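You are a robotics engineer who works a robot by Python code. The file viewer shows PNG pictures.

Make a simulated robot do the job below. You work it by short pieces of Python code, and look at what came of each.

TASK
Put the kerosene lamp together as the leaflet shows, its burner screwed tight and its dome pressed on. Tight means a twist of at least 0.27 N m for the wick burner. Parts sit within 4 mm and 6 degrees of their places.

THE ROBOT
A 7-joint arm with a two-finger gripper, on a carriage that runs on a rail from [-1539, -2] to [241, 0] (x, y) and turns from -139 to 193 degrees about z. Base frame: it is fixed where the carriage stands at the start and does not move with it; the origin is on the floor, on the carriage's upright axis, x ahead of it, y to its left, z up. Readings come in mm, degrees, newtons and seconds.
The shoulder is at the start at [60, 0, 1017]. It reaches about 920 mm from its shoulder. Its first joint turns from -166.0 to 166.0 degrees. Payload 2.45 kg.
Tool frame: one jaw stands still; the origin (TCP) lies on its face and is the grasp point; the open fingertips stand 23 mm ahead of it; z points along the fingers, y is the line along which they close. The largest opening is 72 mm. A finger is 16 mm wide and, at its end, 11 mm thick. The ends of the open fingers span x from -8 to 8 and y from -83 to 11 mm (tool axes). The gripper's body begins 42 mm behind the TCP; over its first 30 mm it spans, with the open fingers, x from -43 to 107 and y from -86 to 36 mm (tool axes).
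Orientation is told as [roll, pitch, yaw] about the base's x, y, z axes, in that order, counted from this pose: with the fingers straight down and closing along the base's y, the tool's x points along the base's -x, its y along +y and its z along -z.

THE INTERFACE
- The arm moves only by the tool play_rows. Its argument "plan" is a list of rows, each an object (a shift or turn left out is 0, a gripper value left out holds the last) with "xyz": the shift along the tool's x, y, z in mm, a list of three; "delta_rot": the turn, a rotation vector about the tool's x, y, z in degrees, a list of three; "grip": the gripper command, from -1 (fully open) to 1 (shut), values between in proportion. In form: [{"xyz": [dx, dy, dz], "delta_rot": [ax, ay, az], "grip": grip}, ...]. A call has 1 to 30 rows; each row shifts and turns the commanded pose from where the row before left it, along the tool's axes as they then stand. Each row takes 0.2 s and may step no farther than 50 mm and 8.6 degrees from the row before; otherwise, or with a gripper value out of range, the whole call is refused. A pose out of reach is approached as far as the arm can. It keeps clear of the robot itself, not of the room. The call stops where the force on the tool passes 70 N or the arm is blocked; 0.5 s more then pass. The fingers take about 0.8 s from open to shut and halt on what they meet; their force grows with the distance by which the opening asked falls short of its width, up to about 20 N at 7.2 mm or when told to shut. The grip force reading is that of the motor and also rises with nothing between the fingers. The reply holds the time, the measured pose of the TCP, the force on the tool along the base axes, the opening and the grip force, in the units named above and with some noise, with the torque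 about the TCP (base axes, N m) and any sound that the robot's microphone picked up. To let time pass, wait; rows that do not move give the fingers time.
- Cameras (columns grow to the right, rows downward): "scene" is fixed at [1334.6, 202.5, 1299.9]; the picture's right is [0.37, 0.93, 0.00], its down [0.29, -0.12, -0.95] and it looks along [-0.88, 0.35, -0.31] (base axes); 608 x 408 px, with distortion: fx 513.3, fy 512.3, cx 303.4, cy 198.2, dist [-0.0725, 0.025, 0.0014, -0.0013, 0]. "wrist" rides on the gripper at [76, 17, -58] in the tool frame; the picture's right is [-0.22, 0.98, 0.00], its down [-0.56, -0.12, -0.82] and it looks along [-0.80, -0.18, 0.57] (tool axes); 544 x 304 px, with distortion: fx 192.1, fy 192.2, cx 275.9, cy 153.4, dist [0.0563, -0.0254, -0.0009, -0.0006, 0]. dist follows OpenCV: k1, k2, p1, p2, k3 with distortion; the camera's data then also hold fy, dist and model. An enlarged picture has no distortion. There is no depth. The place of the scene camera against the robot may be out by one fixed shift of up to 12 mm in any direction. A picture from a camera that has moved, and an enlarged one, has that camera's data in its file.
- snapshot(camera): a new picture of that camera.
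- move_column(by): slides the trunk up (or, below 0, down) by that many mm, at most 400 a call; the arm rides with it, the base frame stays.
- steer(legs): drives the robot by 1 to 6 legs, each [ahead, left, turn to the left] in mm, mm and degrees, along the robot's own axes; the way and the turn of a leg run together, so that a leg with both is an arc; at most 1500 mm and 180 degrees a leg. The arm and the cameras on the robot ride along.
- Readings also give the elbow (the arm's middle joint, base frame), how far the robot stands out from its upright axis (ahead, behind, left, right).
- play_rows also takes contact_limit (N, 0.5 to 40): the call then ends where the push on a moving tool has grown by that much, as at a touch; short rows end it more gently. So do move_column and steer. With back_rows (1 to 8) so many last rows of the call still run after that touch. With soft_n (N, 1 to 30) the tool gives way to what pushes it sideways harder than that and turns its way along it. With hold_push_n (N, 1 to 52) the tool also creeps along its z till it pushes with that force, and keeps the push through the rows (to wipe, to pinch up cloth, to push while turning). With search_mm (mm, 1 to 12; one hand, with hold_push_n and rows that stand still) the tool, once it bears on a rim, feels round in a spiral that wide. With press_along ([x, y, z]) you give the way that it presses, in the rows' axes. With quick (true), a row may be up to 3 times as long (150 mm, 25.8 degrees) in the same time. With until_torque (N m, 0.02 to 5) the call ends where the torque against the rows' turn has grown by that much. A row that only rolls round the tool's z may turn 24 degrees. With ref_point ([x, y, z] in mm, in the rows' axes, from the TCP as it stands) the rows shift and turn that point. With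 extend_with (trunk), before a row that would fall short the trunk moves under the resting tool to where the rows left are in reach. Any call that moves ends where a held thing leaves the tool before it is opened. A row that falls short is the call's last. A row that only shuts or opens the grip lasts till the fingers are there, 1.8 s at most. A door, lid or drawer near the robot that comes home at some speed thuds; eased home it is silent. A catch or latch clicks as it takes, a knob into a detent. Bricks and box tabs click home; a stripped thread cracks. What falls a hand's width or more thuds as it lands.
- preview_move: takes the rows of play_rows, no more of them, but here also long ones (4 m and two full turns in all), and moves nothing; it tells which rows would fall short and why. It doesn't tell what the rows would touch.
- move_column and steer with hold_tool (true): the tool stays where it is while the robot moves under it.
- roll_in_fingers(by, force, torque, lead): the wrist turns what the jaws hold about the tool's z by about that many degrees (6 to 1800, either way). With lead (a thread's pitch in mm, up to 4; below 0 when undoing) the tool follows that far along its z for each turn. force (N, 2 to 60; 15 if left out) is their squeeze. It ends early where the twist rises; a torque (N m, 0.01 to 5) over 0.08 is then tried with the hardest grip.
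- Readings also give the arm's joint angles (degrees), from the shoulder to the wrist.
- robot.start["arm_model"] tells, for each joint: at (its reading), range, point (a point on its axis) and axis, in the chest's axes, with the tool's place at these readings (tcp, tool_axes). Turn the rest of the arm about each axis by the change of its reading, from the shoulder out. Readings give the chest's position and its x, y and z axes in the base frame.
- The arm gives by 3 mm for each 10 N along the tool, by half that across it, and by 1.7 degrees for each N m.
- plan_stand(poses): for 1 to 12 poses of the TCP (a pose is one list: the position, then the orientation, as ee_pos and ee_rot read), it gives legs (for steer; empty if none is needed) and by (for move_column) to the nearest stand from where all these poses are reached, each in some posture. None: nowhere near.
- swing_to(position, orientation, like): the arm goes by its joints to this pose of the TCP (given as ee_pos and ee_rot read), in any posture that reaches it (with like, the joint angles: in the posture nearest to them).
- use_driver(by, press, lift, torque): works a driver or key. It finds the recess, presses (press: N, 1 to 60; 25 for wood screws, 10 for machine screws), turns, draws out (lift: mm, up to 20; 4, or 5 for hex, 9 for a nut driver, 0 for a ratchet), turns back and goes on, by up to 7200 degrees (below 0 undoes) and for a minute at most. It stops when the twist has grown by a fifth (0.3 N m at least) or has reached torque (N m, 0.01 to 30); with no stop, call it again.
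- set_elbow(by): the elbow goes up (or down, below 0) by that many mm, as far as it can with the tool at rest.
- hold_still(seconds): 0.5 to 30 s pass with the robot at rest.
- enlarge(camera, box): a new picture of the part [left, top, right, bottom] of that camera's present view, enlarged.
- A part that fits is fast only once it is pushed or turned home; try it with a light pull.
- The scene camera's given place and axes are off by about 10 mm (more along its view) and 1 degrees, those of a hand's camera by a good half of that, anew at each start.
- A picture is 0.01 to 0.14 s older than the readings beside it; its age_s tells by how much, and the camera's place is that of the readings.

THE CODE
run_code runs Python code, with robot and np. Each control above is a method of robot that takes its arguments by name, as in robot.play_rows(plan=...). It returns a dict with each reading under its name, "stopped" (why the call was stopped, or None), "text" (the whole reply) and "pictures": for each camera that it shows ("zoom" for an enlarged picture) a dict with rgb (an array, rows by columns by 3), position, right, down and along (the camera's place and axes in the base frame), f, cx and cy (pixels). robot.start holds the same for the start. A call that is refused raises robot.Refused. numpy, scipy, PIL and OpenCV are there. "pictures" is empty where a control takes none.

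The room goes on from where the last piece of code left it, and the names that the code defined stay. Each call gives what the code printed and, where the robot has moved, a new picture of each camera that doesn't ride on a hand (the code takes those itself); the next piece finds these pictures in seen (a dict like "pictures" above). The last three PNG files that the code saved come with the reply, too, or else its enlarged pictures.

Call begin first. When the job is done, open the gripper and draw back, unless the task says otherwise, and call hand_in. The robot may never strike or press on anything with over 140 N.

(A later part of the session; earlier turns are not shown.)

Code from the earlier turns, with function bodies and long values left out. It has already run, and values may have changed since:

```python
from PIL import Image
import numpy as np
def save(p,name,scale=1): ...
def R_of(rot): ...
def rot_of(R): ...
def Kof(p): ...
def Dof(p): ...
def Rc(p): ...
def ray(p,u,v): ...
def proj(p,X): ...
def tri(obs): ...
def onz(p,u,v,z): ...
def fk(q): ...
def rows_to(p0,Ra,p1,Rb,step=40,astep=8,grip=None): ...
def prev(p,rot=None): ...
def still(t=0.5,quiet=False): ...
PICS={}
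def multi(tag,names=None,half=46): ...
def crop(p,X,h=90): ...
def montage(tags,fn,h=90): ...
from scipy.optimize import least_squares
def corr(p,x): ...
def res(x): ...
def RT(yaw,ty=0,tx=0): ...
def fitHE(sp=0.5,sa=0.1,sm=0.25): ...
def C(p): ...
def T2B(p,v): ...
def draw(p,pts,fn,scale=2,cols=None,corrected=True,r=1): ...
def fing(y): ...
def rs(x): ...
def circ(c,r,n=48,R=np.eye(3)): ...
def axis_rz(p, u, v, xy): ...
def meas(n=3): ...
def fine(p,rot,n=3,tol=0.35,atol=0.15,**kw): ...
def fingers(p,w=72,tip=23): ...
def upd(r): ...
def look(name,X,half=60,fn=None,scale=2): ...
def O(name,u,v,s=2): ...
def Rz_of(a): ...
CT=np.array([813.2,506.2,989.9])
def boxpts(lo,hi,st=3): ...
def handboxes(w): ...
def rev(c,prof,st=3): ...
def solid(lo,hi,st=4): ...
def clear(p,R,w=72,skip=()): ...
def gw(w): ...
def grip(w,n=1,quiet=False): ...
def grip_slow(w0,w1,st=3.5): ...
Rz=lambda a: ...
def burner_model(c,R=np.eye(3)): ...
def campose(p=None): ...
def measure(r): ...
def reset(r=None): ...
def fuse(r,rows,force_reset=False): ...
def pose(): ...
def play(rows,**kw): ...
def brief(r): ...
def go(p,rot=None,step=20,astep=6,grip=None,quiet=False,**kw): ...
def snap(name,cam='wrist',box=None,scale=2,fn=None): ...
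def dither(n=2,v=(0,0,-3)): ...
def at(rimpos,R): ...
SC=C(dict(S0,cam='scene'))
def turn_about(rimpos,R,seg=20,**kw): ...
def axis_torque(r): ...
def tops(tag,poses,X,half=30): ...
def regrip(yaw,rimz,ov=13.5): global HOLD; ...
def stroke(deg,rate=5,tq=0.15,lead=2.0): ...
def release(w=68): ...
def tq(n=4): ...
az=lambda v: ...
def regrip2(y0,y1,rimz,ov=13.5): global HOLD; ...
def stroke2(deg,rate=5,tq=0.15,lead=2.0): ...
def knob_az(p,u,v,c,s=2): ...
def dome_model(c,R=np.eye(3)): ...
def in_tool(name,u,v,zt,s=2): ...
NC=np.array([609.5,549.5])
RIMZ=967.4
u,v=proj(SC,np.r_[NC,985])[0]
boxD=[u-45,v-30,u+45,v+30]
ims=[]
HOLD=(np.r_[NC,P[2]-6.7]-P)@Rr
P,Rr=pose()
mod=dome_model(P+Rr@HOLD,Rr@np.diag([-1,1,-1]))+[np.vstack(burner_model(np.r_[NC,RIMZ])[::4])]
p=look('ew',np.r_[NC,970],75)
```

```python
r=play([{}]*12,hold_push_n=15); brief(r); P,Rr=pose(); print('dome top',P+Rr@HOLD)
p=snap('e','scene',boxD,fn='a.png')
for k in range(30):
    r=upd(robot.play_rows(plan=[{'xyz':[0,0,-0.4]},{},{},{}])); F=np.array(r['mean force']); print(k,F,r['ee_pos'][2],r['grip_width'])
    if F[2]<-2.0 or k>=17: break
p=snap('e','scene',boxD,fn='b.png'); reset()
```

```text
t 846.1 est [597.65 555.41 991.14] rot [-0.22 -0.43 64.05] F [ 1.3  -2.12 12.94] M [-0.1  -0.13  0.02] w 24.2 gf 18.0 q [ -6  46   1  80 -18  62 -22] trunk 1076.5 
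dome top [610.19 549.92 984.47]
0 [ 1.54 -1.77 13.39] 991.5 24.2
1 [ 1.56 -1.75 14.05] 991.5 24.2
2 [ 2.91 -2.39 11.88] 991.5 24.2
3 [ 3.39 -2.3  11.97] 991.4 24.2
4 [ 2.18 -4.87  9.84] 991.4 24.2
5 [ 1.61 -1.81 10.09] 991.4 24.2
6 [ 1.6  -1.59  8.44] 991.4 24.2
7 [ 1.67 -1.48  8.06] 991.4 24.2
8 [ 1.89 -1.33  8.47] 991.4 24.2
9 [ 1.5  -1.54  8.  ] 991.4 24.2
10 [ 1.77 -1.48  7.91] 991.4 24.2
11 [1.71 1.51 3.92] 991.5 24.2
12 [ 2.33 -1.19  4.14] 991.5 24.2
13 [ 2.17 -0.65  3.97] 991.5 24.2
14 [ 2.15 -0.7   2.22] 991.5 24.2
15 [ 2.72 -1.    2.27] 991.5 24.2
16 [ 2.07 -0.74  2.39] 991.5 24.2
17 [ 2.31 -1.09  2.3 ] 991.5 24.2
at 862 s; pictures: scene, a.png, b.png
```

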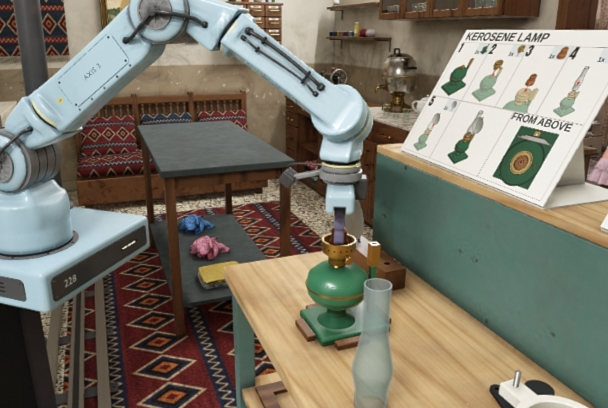

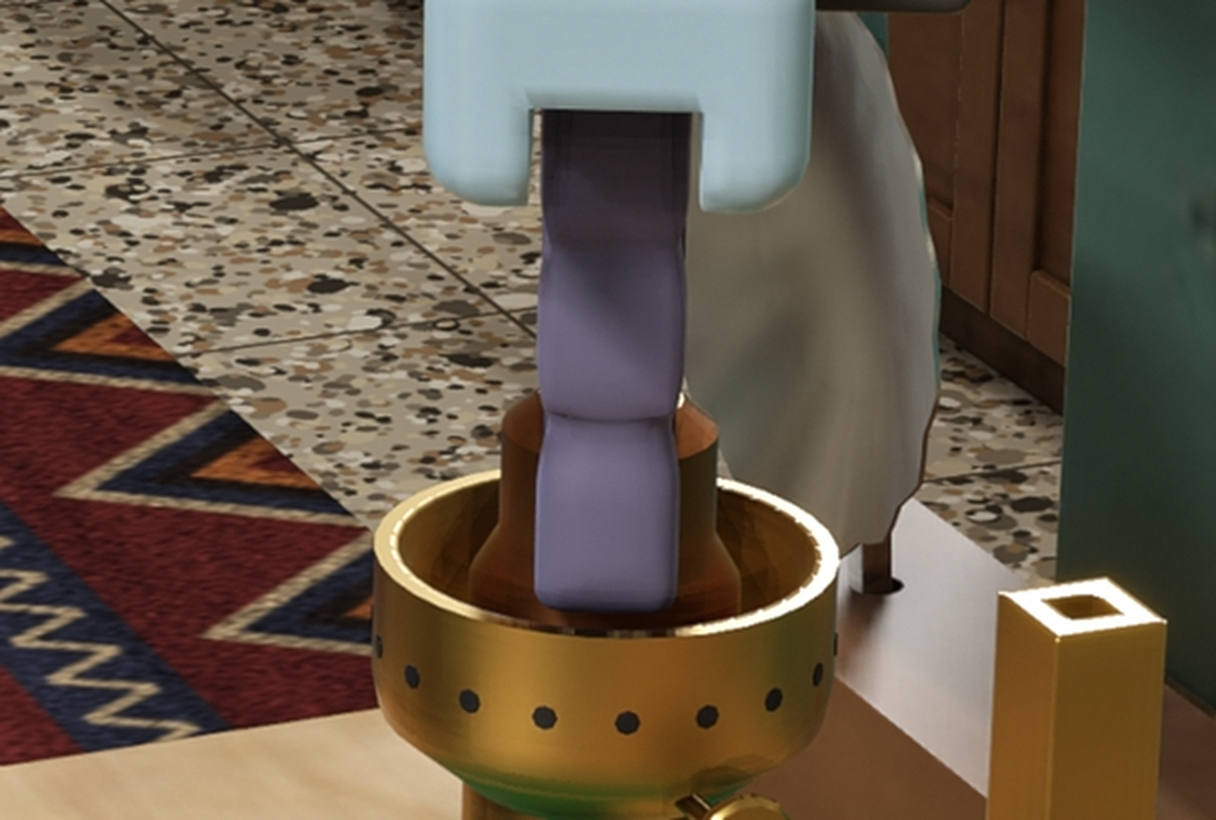

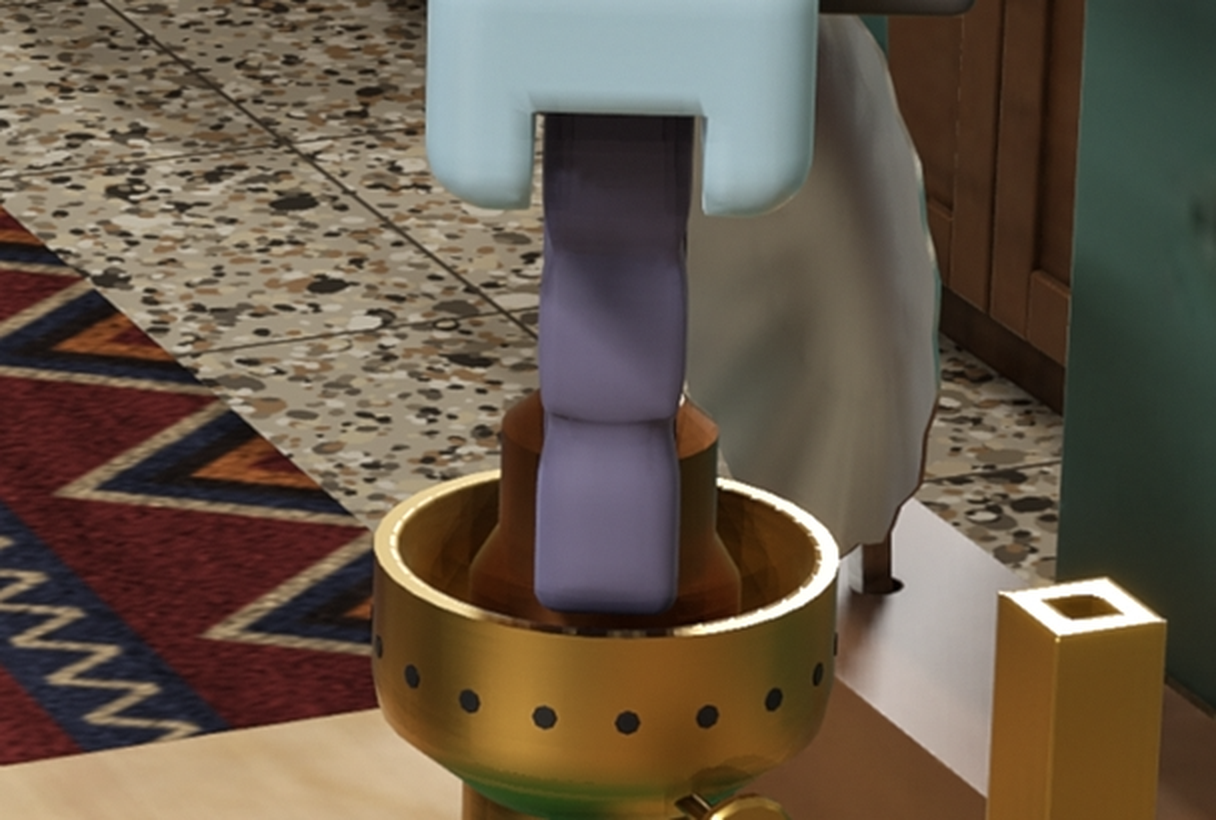

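```python
for k in range(16):
    r=upd(robot.play_rows(plan=[{'xyz':[0,0,-0.3]},{},{},{}])); F=np.array(r['mean force']); print(k,F,r['ee_pos'][2],r['grip_width'])
    if F[2]<-1.8 or r['ee_pos'][2]>994.5: break
p=snap('e','scene',boxD,fn='b.png'); reset()
```

```text
0 [ 1.84 -3.25  0.43] 991.5 24.2
1 [ 4.04 -1.59  0.14] 991.5 24.2
2 [ 4.2  -1.1  -1.96] 991.5 24.2
at 865 s; pictures: scene, b.png
```

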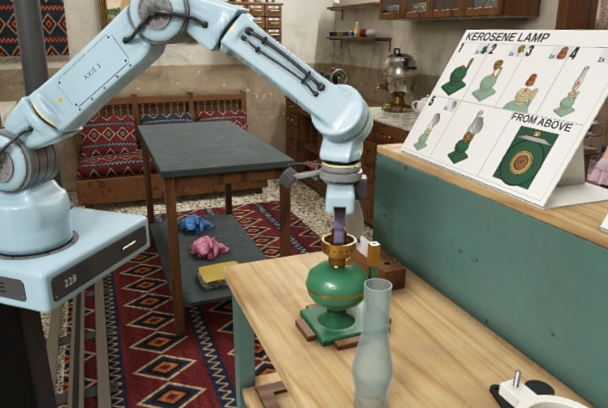

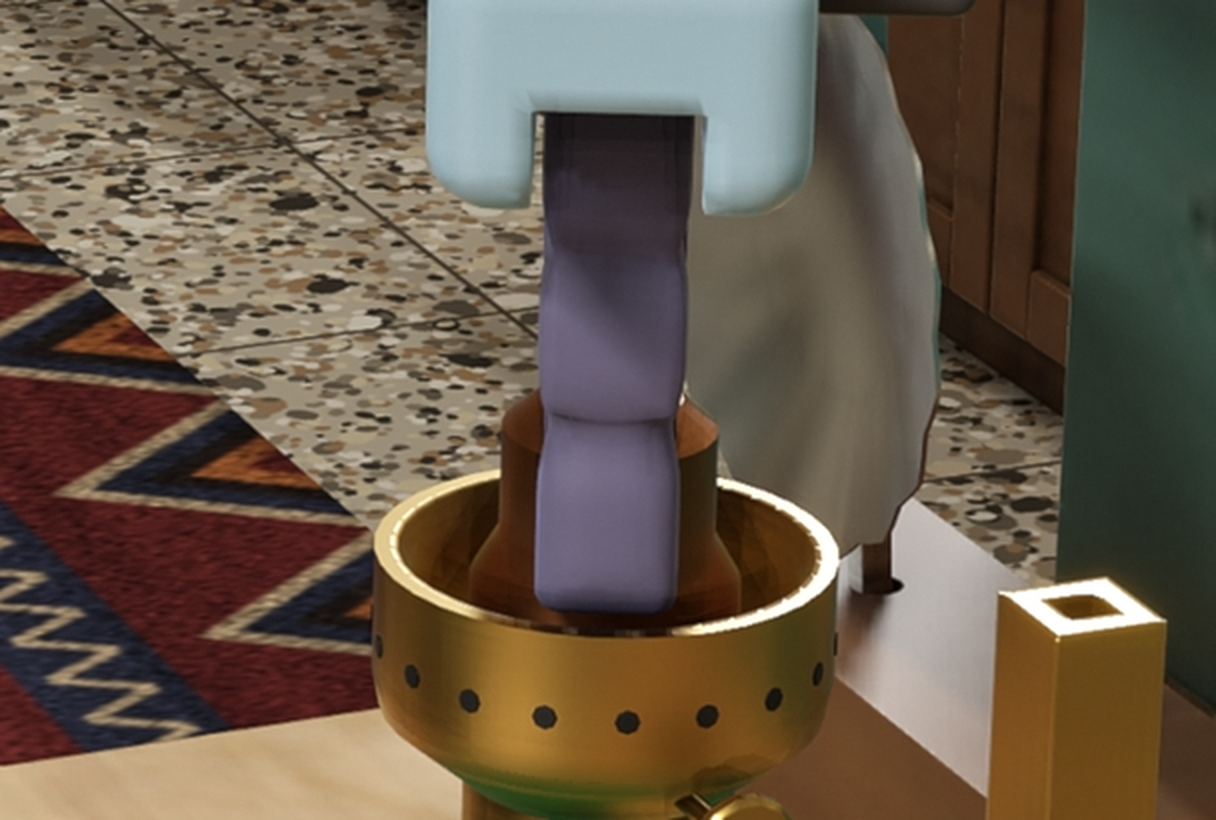

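```python
upd(robot.play_rows(plan=[{'grip':gw(w)} for w in (20,24,28,32,34)]+[{},{}])); reset()
P,Rr=pose(); go(P+3*Rr[:,1]+[0,0,2],step=1.2); P,Rr=pose()
go(P+[0,0,50],step=4,contact_limit=4); grip(72,2)
go([600,535,1060],RT(110,25),step=10); dither(1)
look('ds',[609,549,965],50,'a.png')
go([750,500,1060],RT(20),step=15); dither(1)
look('c0',CT,60,'b.png')
go([790,470,1050],RT(110),step=15); dither(1)
look('c1',CT,60,'c.png')
```

```text
t 868.5 est [594.21 556.98 993.6 ] rot [-0.01 -0.19 63.88] F [ 0.01  0.49 -0.12] M [0.01 0.03 0.  ] w 33.5 gf 0.0 q [ -7  46   1  80 -18  63 -22] trunk 1076.3 
t 871.7 est [ 594.65  557.05 1043.77] rot [-0.01 -0.19 63.87] F [0.14 0.27 0.19] M [0.   0.02 0.  ] w 33.5 gf 0.0 q [ -7  42   1  77 -20  71 -25] trunk 1076.3 
t 872.7 est [ 594.65  557.05 1043.77] rot [-0.01 -0.19 63.87] F [ 0.41 -0.06 -0.13] M [-0.02  0.01  0.  ] w 71.3 gf 0.1 q [ -7  42   1  77 -20  71 -25] trunk 1076.3 
t 875.1 est [ 600.38  534.62 1060.29] rot [ -0.07  25.03 110.37] F [-0.22 -0.13  0.27] M [-0.03 -0.01 -0.02] w 71.3 gf 0.0 q [-11  47   0  67 -50 100 -74] trunk 1076.3 
t 879.9 est [ 750.56  500.6  1060.14] rot [ 0.24  0.1  19.91] F [ 0.36 -0.5   0.34] M [-0.04 -0.01 -0.03] w 71.3 gf 0.1 q [  3  51 -10  58 -16  86  -6] trunk 1076.3 
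t 884.6 est [ 789.81  471.37 1051.75] rot [ -0.02  -0.05 110.11] F [0.05 0.16 0.02] M [ 0.01 -0.01  0.04] w 71.3 gf 0.0 q [ 15  53   9  54 -33  87 -92] trunk 1076.3
at 886 s; pictures: scene, a.png, b.png, c.png
```

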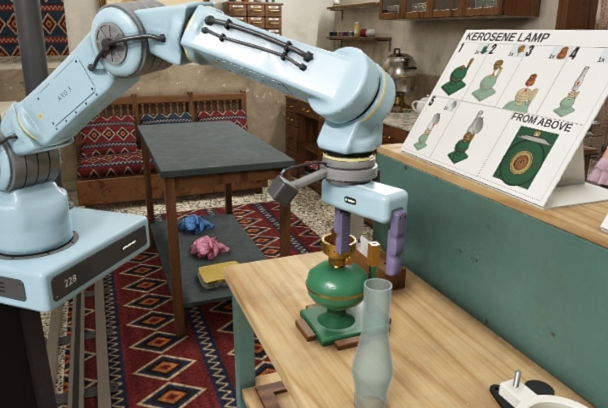

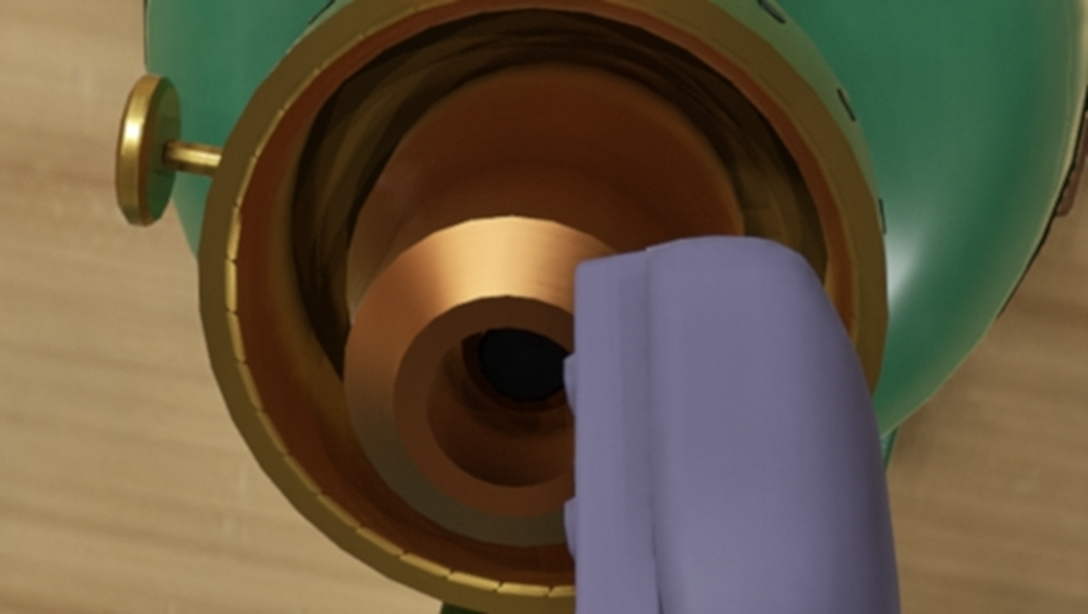

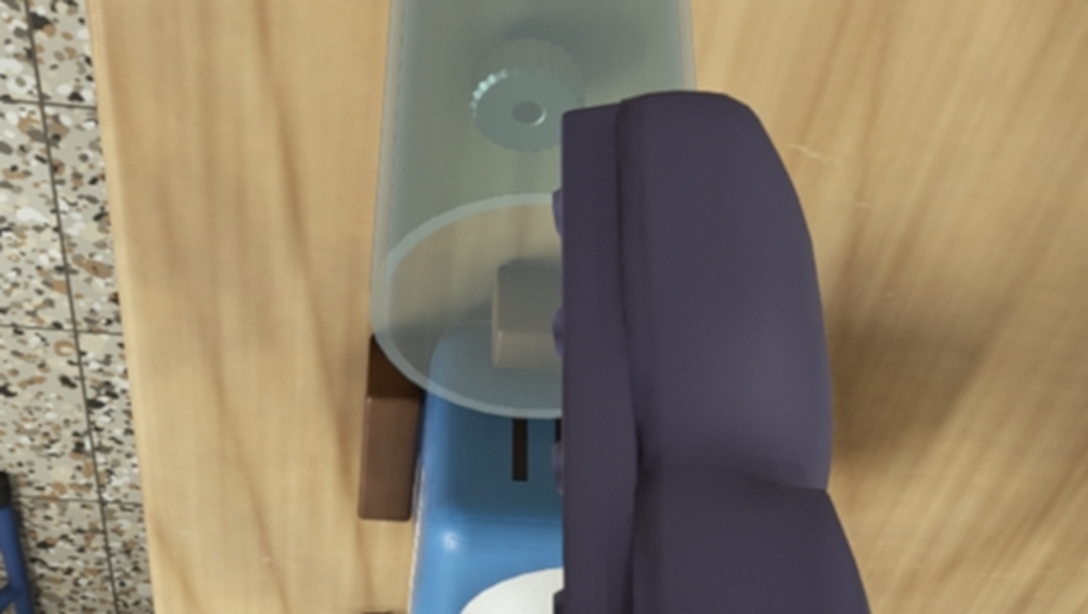

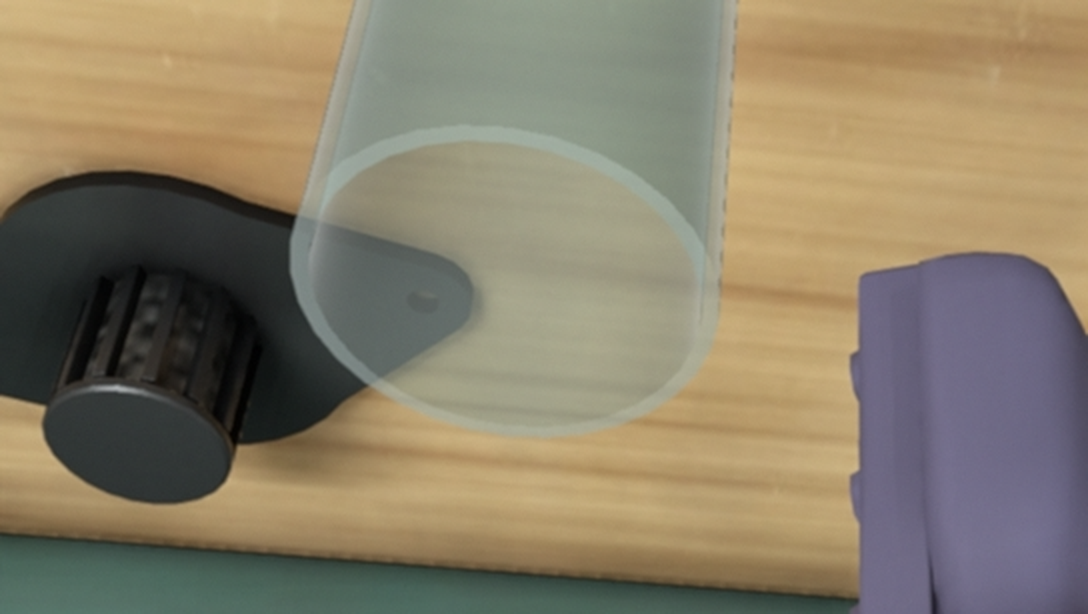

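```python
def fit_circle(obs,x0,R=None,rfix=None):
    rays=[ray(*o) for o in obs]
    def f(x):
        out=[]
        for o,d in rays:
            X=o+d*(x[2]-o[2])/d[2]; out.append((np.hypot(*(X[:2]-x[:2]))-(rfix or x[3]))*max(abs(d[2]),.5))
        return np.r_[out,1e-3*(x[3]-x0[3])]
    s=least_squares(f,x0); print('rms',np.sqrt(np.mean(s.fun**2))); return s.x
obs=[O('c1',*q) for q in [(290,258),(475,124),(720,300),(540,437),(365,384),(650,412),(370,146),(620,164)]]+[O('c0',*q) for q in [(370,315),(545,193),(530,418),(425,396),(440,213)]]+[O('s_c',*q) for q in [(538,82),(701,90),(612,47),(628,124)]]
x=fit_circle(obs,[813,506,990,17.8]); print(x); CT=x[:3]
CH=[(17.8,0),(17.8,74),(28.3,131),(23.3,164),(23.3,190)]
def chim_model(c,R=np.eye(3)): return [circ(c-d*R[:,2],r,48,R) for r,d in CH]
draw(PICS['s_c'],chim_model(CT),'a.png'); draw(PICS['c1_full'],chim_model(CT),'b.png')
Rch=RT(131); Pc=np.r_[CT[:2],CT[2]-10]+26*Rch[:,1]
p0,Ra=pose()
rows=rows_to(p0,Ra,Pc+[0,0,50],Rch,50,8.5)+rows_to(Pc+[0,0,50],Rch,Pc,Rch,50)+rows_to(Pc,Rch,Pc+[0,0,60],Rch,50)+rows_to(Pc+[0,0,60],Rch,[720,470,1185],Rch,50)+rows_to(np.array([720,470,1185.]),Rch,[596,538,1185],Rch,50)
print(robot.preview_move(plan=rows)['text'])
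```

```text
rms 0.2542364914328808
[815.24 505.8  989.52  17.84]
every row is in reach
at 886 s; pictures: scene, a.png, b.png
```

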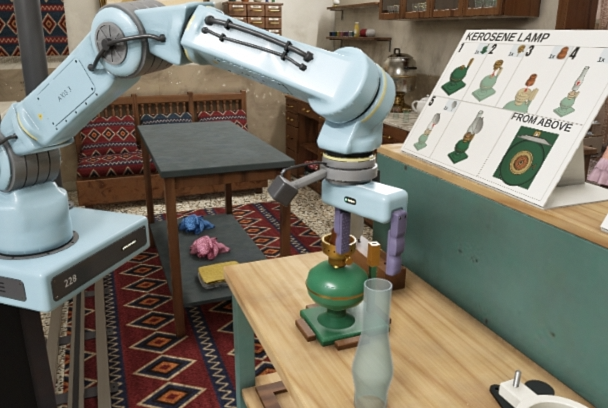

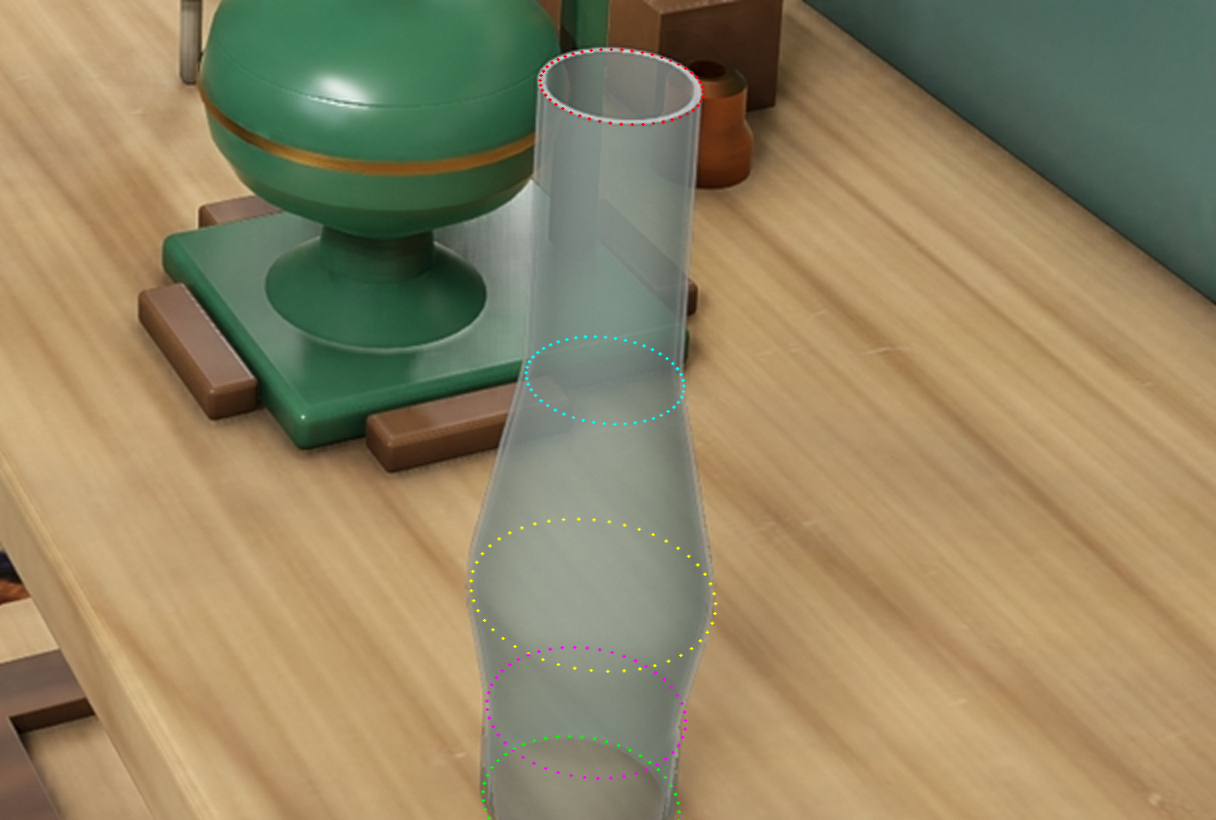

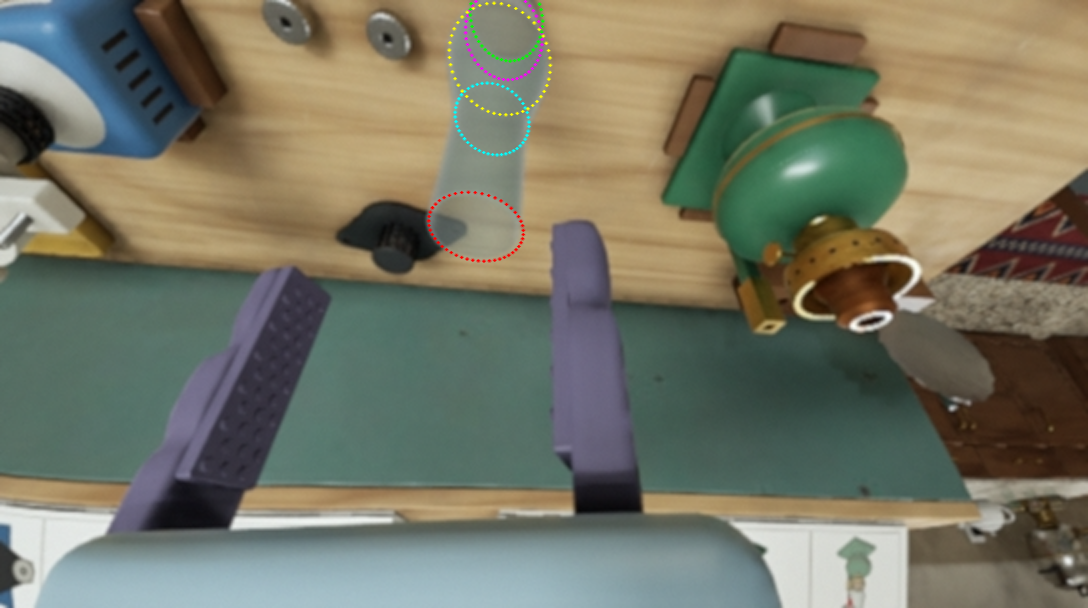

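```python
grip(56,2)
go(Pc+[0,0,55],Rch,step=8); dither(1)
r=go(Pc,Rch,step=3,contact_limit=3)
p=look('c2',CT-[0,0,10],90); draw(p,chim_model(CT)[:2]+[fingers(p,56)],'a.png')
u,v=proj(SC,CT)[0]; p=snap('c3','scene',[u-45,v-25,u+45,v+35]); draw(p,chim_model(CT)[:2]+[fingers(p,56)],'b.png')
```

```text
t 886.7 est [ 790.18  471.04 1051.51] rot [ -0.02  -0.05 110.11] F [-0.14  0.05  0.19] M [0.   0.01 0.01] w 55.6 gf 0.1 q [ 15  53   9  54 -33  87 -92] trunk 1076.3 
t 888.0 est [ 794.51  488.25 1034.31] rot [  0.01   0.13 130.84] F [ 0.27  0.56 -0.45] M [-0.03  0.03  0.02] w 55.6 gf 0.0 q [  15   57   12   49  -37   89 -111] trunk 1076.3 
  !! pose off prediction by [-0.47 -2.24 -0.03]
t 893.4 est [795.53 488.38 978.59] rot [  0.06   0.13 131.1 ] F [ 0.24 -0.31  0.03] M [-0.02  0.    0.01] w 55.6 gf 0.2 q [  16   60   13   53  -35   81 -108] trunk 1076.3
at 893 s; pictures: scene, a.png, b.png
```

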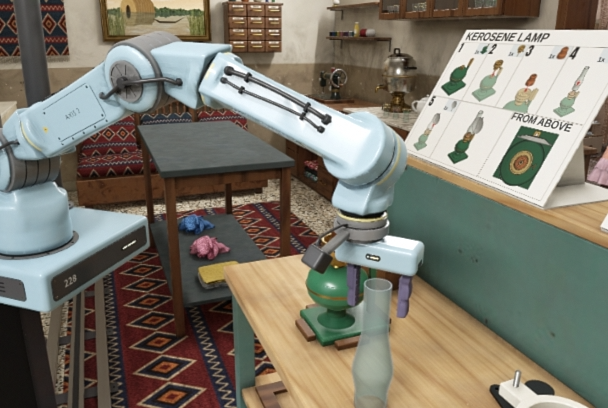

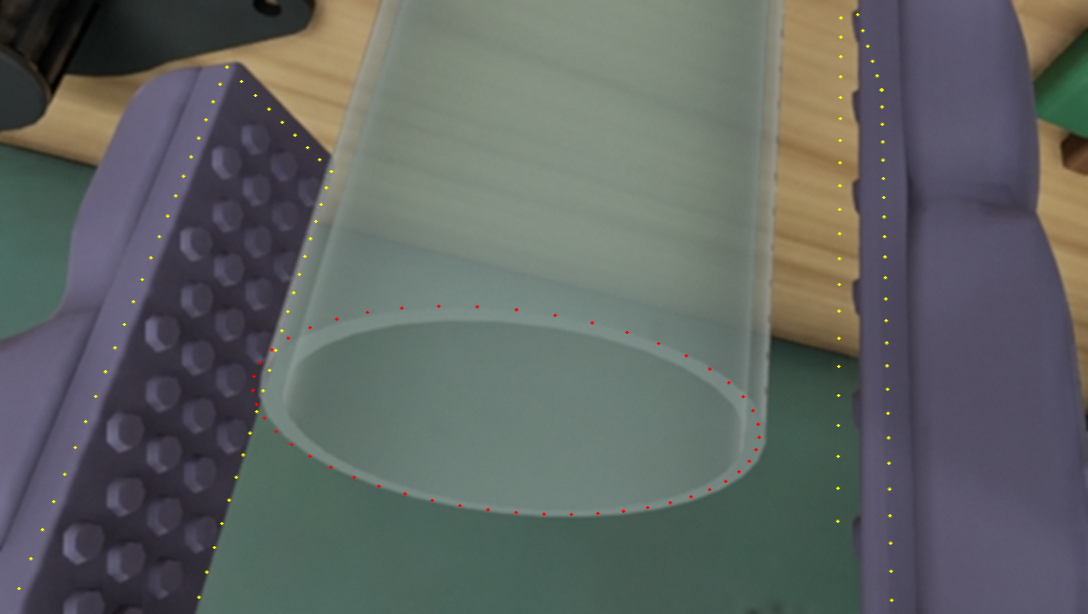

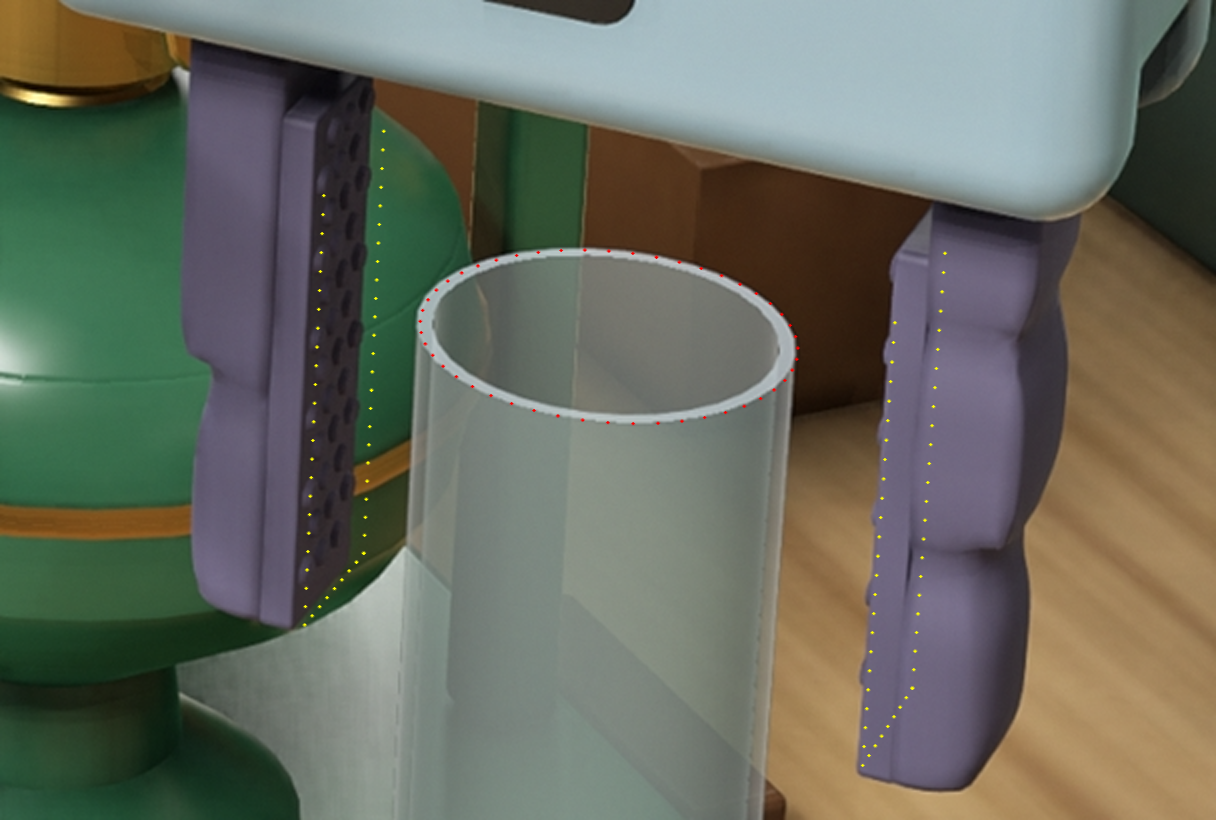

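```python
go(np.r_[CT[:2],979]+18.0*Rch[:,1],Rch,step=1.2,contact_limit=2)
grip_slow(56,29.5); still(0.5)
P,Rr=pose(); r=go(P+[0,0,25],step=2.5); still(1)
P,Rr=pose(); HOLD=np.array([0,-17.3,-10.5])
p=snap('c4',box=[150,0,350,230]); draw(p,chim_model(P+Rr@HOLD,Rr@np.diag([-1,1,-1])),'a.png')
```

```text
t 895.4 est [801.92 494.14 979.08] rot [  0.   0. 131.] F [-0.05 -0.05 -0.28] M [-0.02 -0.04 -0.02] w 55.6 gf 0.0 q [  15   62   12   49  -36   84 -109] trunk 1076.3 
t 897.6 est [801.92 494.14 979.08] rot [  0.   0. 131.] F [0.12 0.08 0.11] M [ 0.   -0.04 -0.01] w 34.2 gf 11.7 q [  15   62   13   49  -36   83 -110] trunk 1076.3 
t 898.1 est [801.92 494.14 979.08] rot [  0.   0. 131.] F [0.11 0.07 0.07] M [-0.04 -0.01 -0.02] w 34.3 gf 12.6 q [  15   62   13   49  -36   83 -110] trunk 1076.3 
t 900.6 est [ 802.24  494.27 1003.98] rot [  0.   0. 131.] F [ 0.2  -0.02 -1.44] M [ 0.01  0.01 -0.02] w 34.3 gf 11.7 q [  15   61   12   47  -36   87 -111] trunk 1076.3 
t 901.6 est [ 802.24  494.27 1003.98] rot [  0.   0. 131.] F [-0.03  0.09 -1.02] M [-0.04  0.03 -0.01] w 34.2 gf 12.1 q [  15   61   12   47  -36   87 -111] trunk 1076.3
at 902 s; pictures: scene, a.png
```

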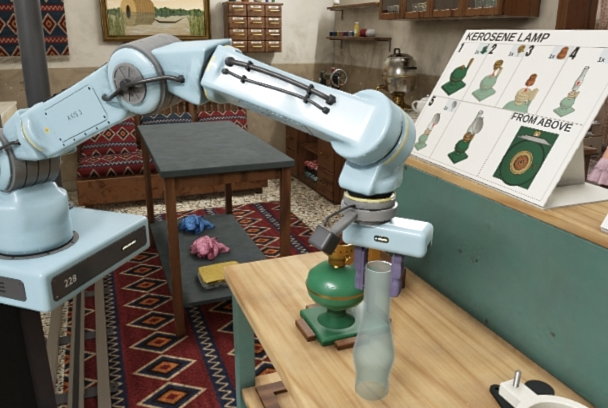

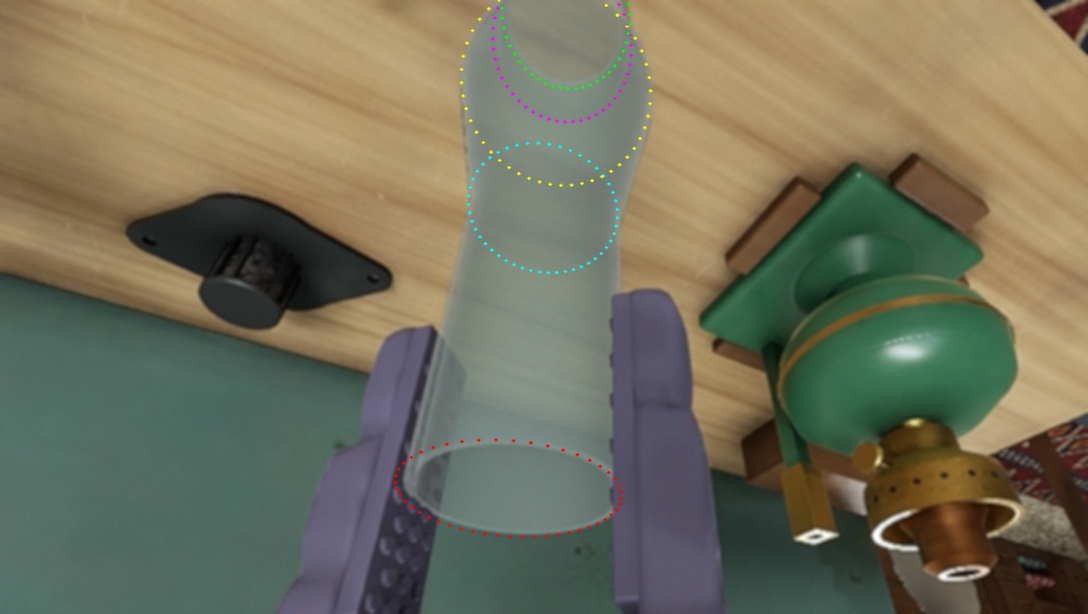

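```python
P,Rr=pose(); go(P+[-5,-3,40],step=6)
go([735,470,1185],Rch,step=8)
go(at(np.r_[NC,1193],RT(154)),RT(154),step=7,astep=3)
u,v=proj(SC,np.r_[NC,1000])[0]; boxC=[u-52,v-35,u+52,v+35]
ims=[]
for yw in (154,64):
    if yw!=154: turn_about(np.r_[NC,1187],RT(yw))
    go(at(np.r_[NC,1185],RT(yw)),RT(yw),step=3); dither(1,(0,0,-2)); P,Rr=pose()
    mod=chim_model(P+Rr@HOLD,Rr@np.diag([-1,1,-1]))[1:]+[np.vstack(burner_model(np.r_[NC,RIMZ])[:1])]
    p=snap('e%d'%yw,'scene',boxC); ims.append(draw(p,mod,None)[:,330:890])
    p=look('ew%d'%yw,np.r_[NC,985],45); draw(p,mod,'b.png' if yw==154 else 'c.png')
Image.fromarray(np.hstack(ims)).save('a.png')
```

```text
t 903.5 est [ 797.53  491.61 1044.04] rot [  0.01  -0.12 131.07] F [-0.15 -0.26 -1.32] M [ 0.02 -0.01 -0.02] w 34.3 gf 12.0 q [  15   58   12   46  -37   92 -114] trunk 1076.2 
t 908.0 est [ 735.53  469.1  1184.18] rot [ -0.11   0.13 131.05] F [-0.65  0.06 -1.08] M [-0.03  0.05 -0.02] w 33.8 gf 11.8 q [  13   42   11   53  -40  103 -116] trunk 1076.2 
t 913.0 est [ 600.99  534.2  1181.25] rot [ -0.04  -0.06 153.86] F [ 0.09  0.   -1.08] M [ 0.   -0.01  0.03] w 33.8 gf 11.8 q [   4   36   18   67  -39   95 -119] trunk 1076.3 
  !! pose off prediction by [ 2.18 -1.22 -0.47]
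t 914.2 est [ 604.1   532.73 1174.03] rot [  0.02  -0.01 153.74] F [-0.2  -0.14 -0.86] M [0.   0.03 0.  ] w 33.8 gf 11.9 q [   4   36   18   68  -39   93 -118] trunk 1076.3 
t 919.0 est [ 593.41  557.17 1176.6 ] rot [ 0.01  0.06 64.34] F [-0.5   0.19 -1.02] M [0.03 0.   0.  ] w 33.8 gf 11.8 q [ -8  37  -1  62 -29  96 -36] trunk 1076.3 
t 919.7 est [ 594.43  557.18 1175.22] rot [-0.01  0.04 63.96] F [-0.07 -0.08 -0.92] M [ 0.03  0.02 -0.01] w 33.8 gf 12.0 q [ -8  38  -1  62 -28  96 -35] trunk 1076.3
at 921 s; pictures: scene, b.png, c.png, a.png
```

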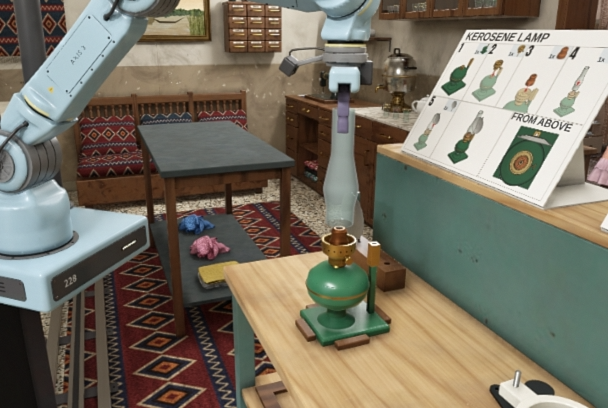

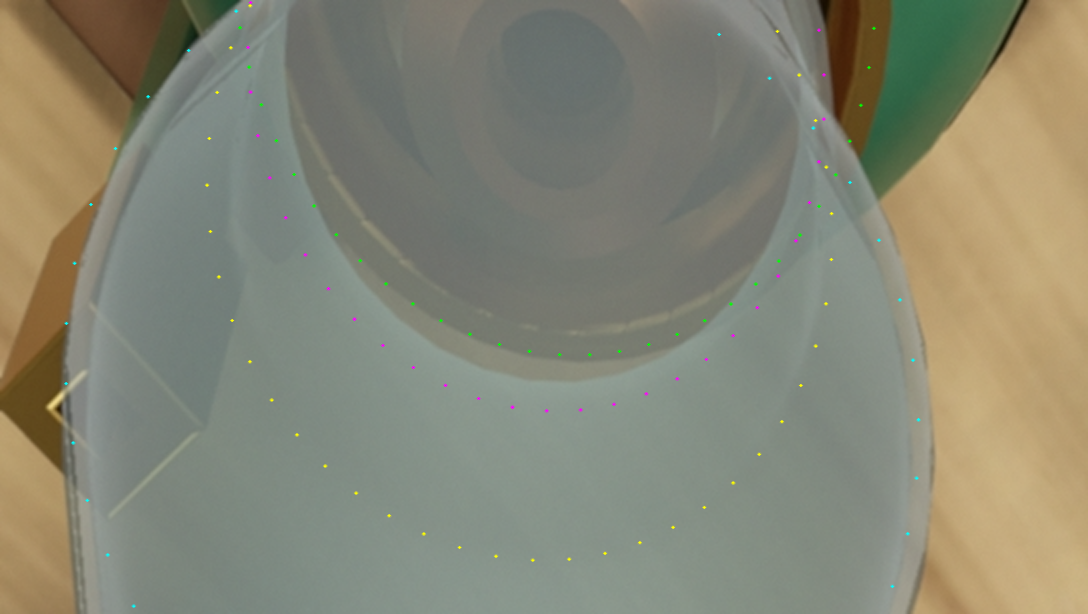

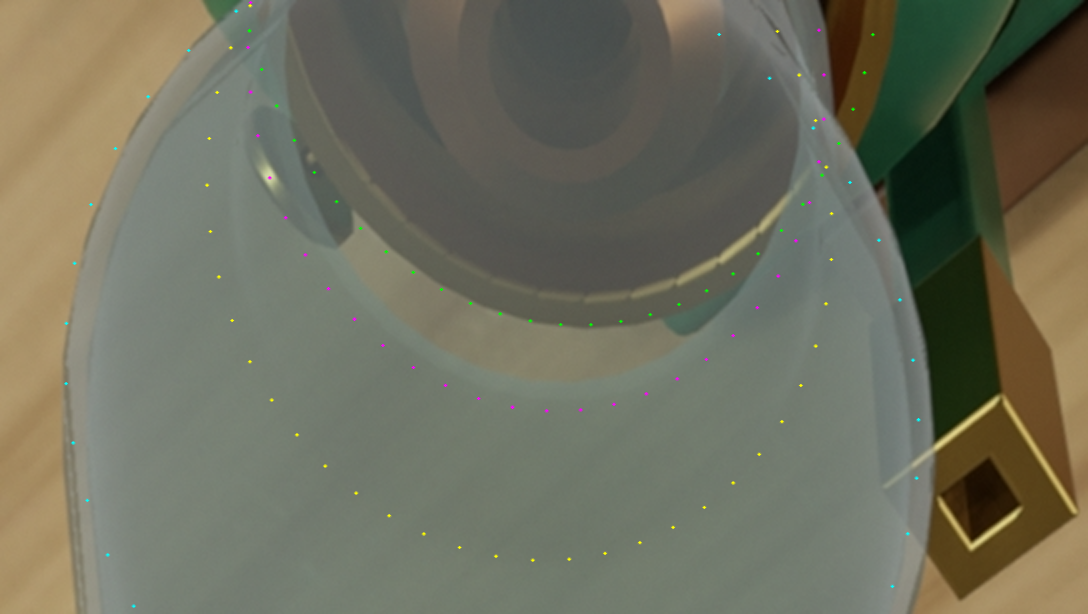

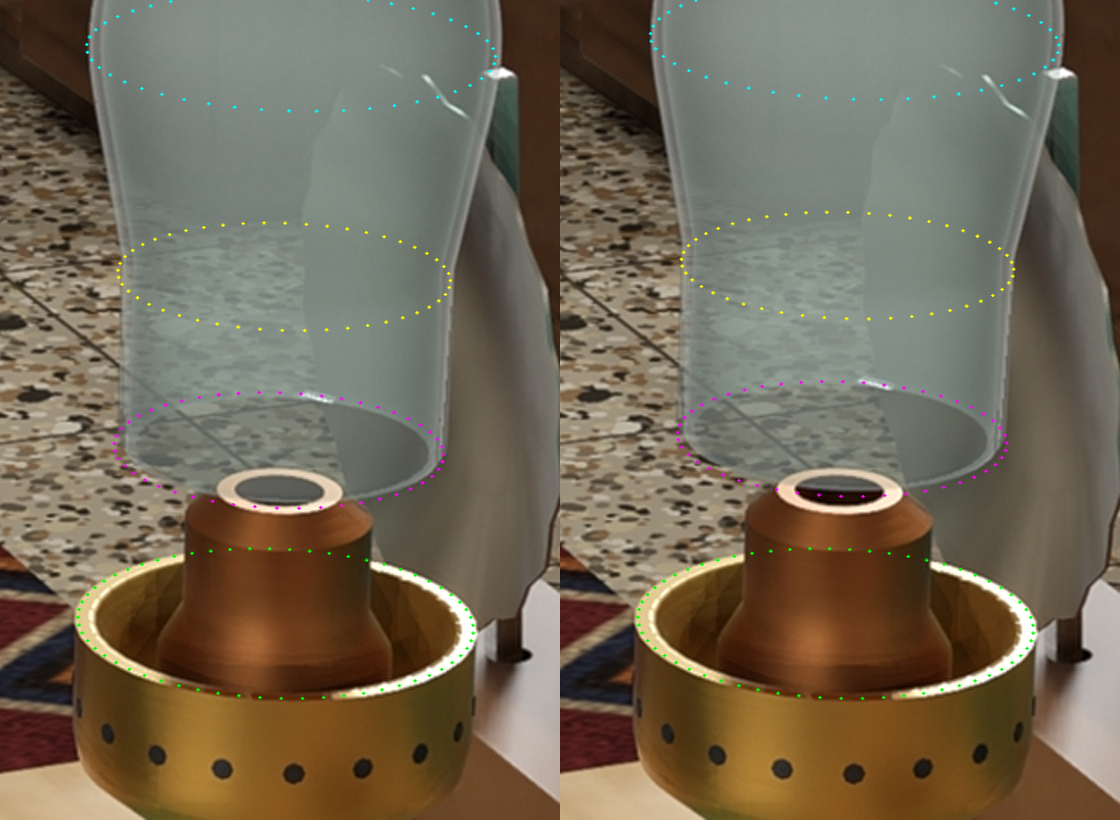

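```python
r=go(at(np.r_[NC+[-0.2,0.1],1160],RT(64)),RT(64),step=1.5,contact_limit=2); P,Rr=pose()
mod=chim_model(P+Rr@HOLD,Rr@np.diag([-1,1,-1]))[1:]+[np.vstack(burner_model(np.r_[NC,RIMZ])[:1])]
p=snap('e','scene',boxD); draw(p,mod,'a.png')
p=look('ew',np.r_[NC,970],45); draw(p,mod,'b.png')
```

```text
t 925.1 est [ 593.79  557.52 1149.98] rot [ 0.  0. 64.] F [-0.42  0.22 -0.9 ] M [ 0.03  0.03 -0.02] w 33.8 gf 12.2 q [ -8  38  -1  66 -26  91 -33] trunk 1076.3
at 925 s; pictures: scene, a.png, b.png
```

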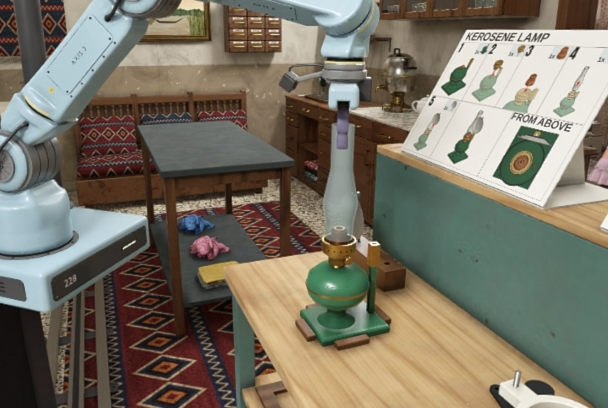

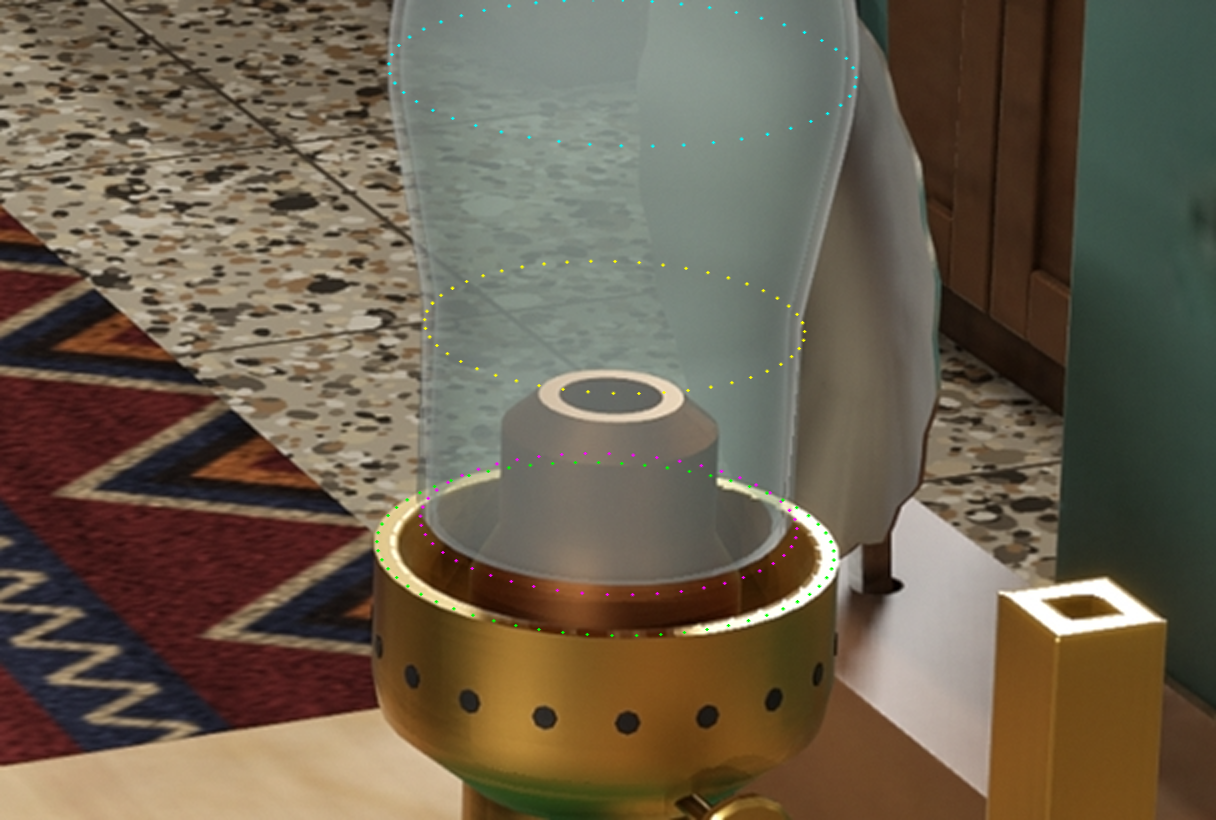

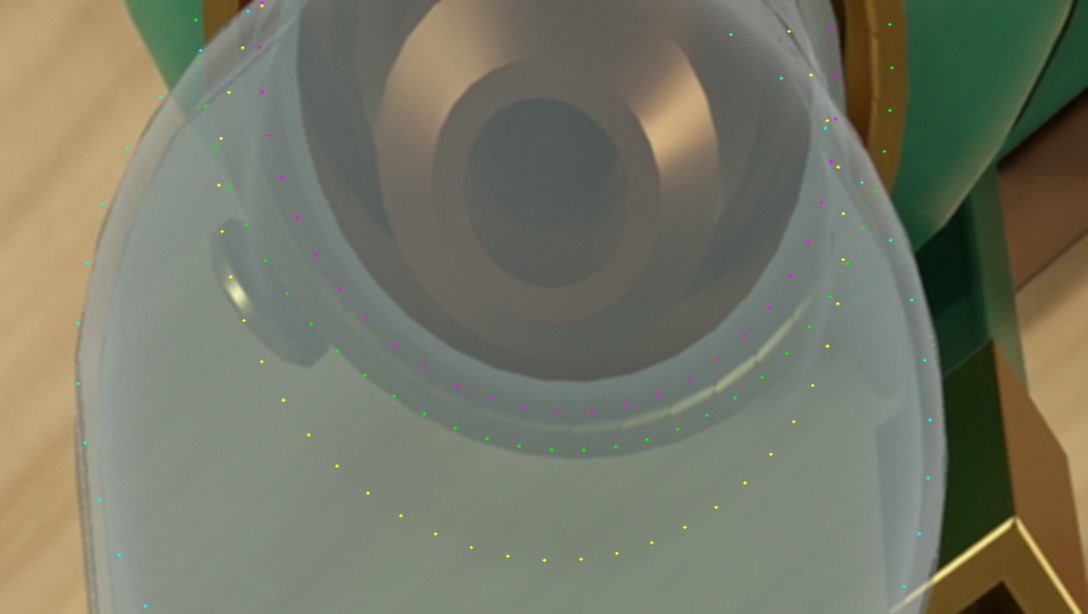

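```python
play([{'xyz':[-0.4,0.8,0]},{}]); P,Rr=pose()
r=go(P-[0,0,14],step=1.0,contact_limit=2.5)
if not r['stopped']: r=go(P-[0,0,28],step=0.55,contact_limit=2.5)
still(1); P,Rr=pose(); print('foot',P+Rr@(HOLD+[0,0,190]))
mod=chim_model(P+Rr@HOLD,Rr@np.diag([-1,1,-1]))[1:]+[np.vstack(burner_model(np.r_[NC,RIMZ])[:1])]
p=snap('e','scene',boxD); draw(p,mod,'a.png')
```

```text
t 929.0 est [ 593.4   558.39 1136.75] rot [ 0.  0. 64.] F [-0.33  0.45 -0.89] M [-0.01  0.04  0.03] w 33.8 gf 11.2 q [ -8  38   0  68 -26  88 -32] trunk 1076.3 
  >> 932.5 ["stopped in row 15: the force on the tool changed by as much as was asked; the commanded pose now lies on the row's line, as far along as the tool got"]
t 932.5 est [ 592.53  557.94 1130.72] rot [ 0.08  0.09 63.94] F [-0.3 -0.2  0.9] M [ 0.05 -0.03 -0.01] w 33.8 gf 12.1 q [ -8  38   0  69 -25  86 -31] trunk 1076.2 STOP
t 933.5 est [ 592.53  557.94 1130.72] rot [ 0.08  0.09 63.94] F [-0.31 -0.12  0.08] M [-0.01 -0.03  0.01] w 33.8 gf 12.0 q [ -8  38   0  69 -25  86 -31] trunk 1076.3 
foot [607.72 550.19 951.2 ]
at 934 s; pictures: scene, a.png
```

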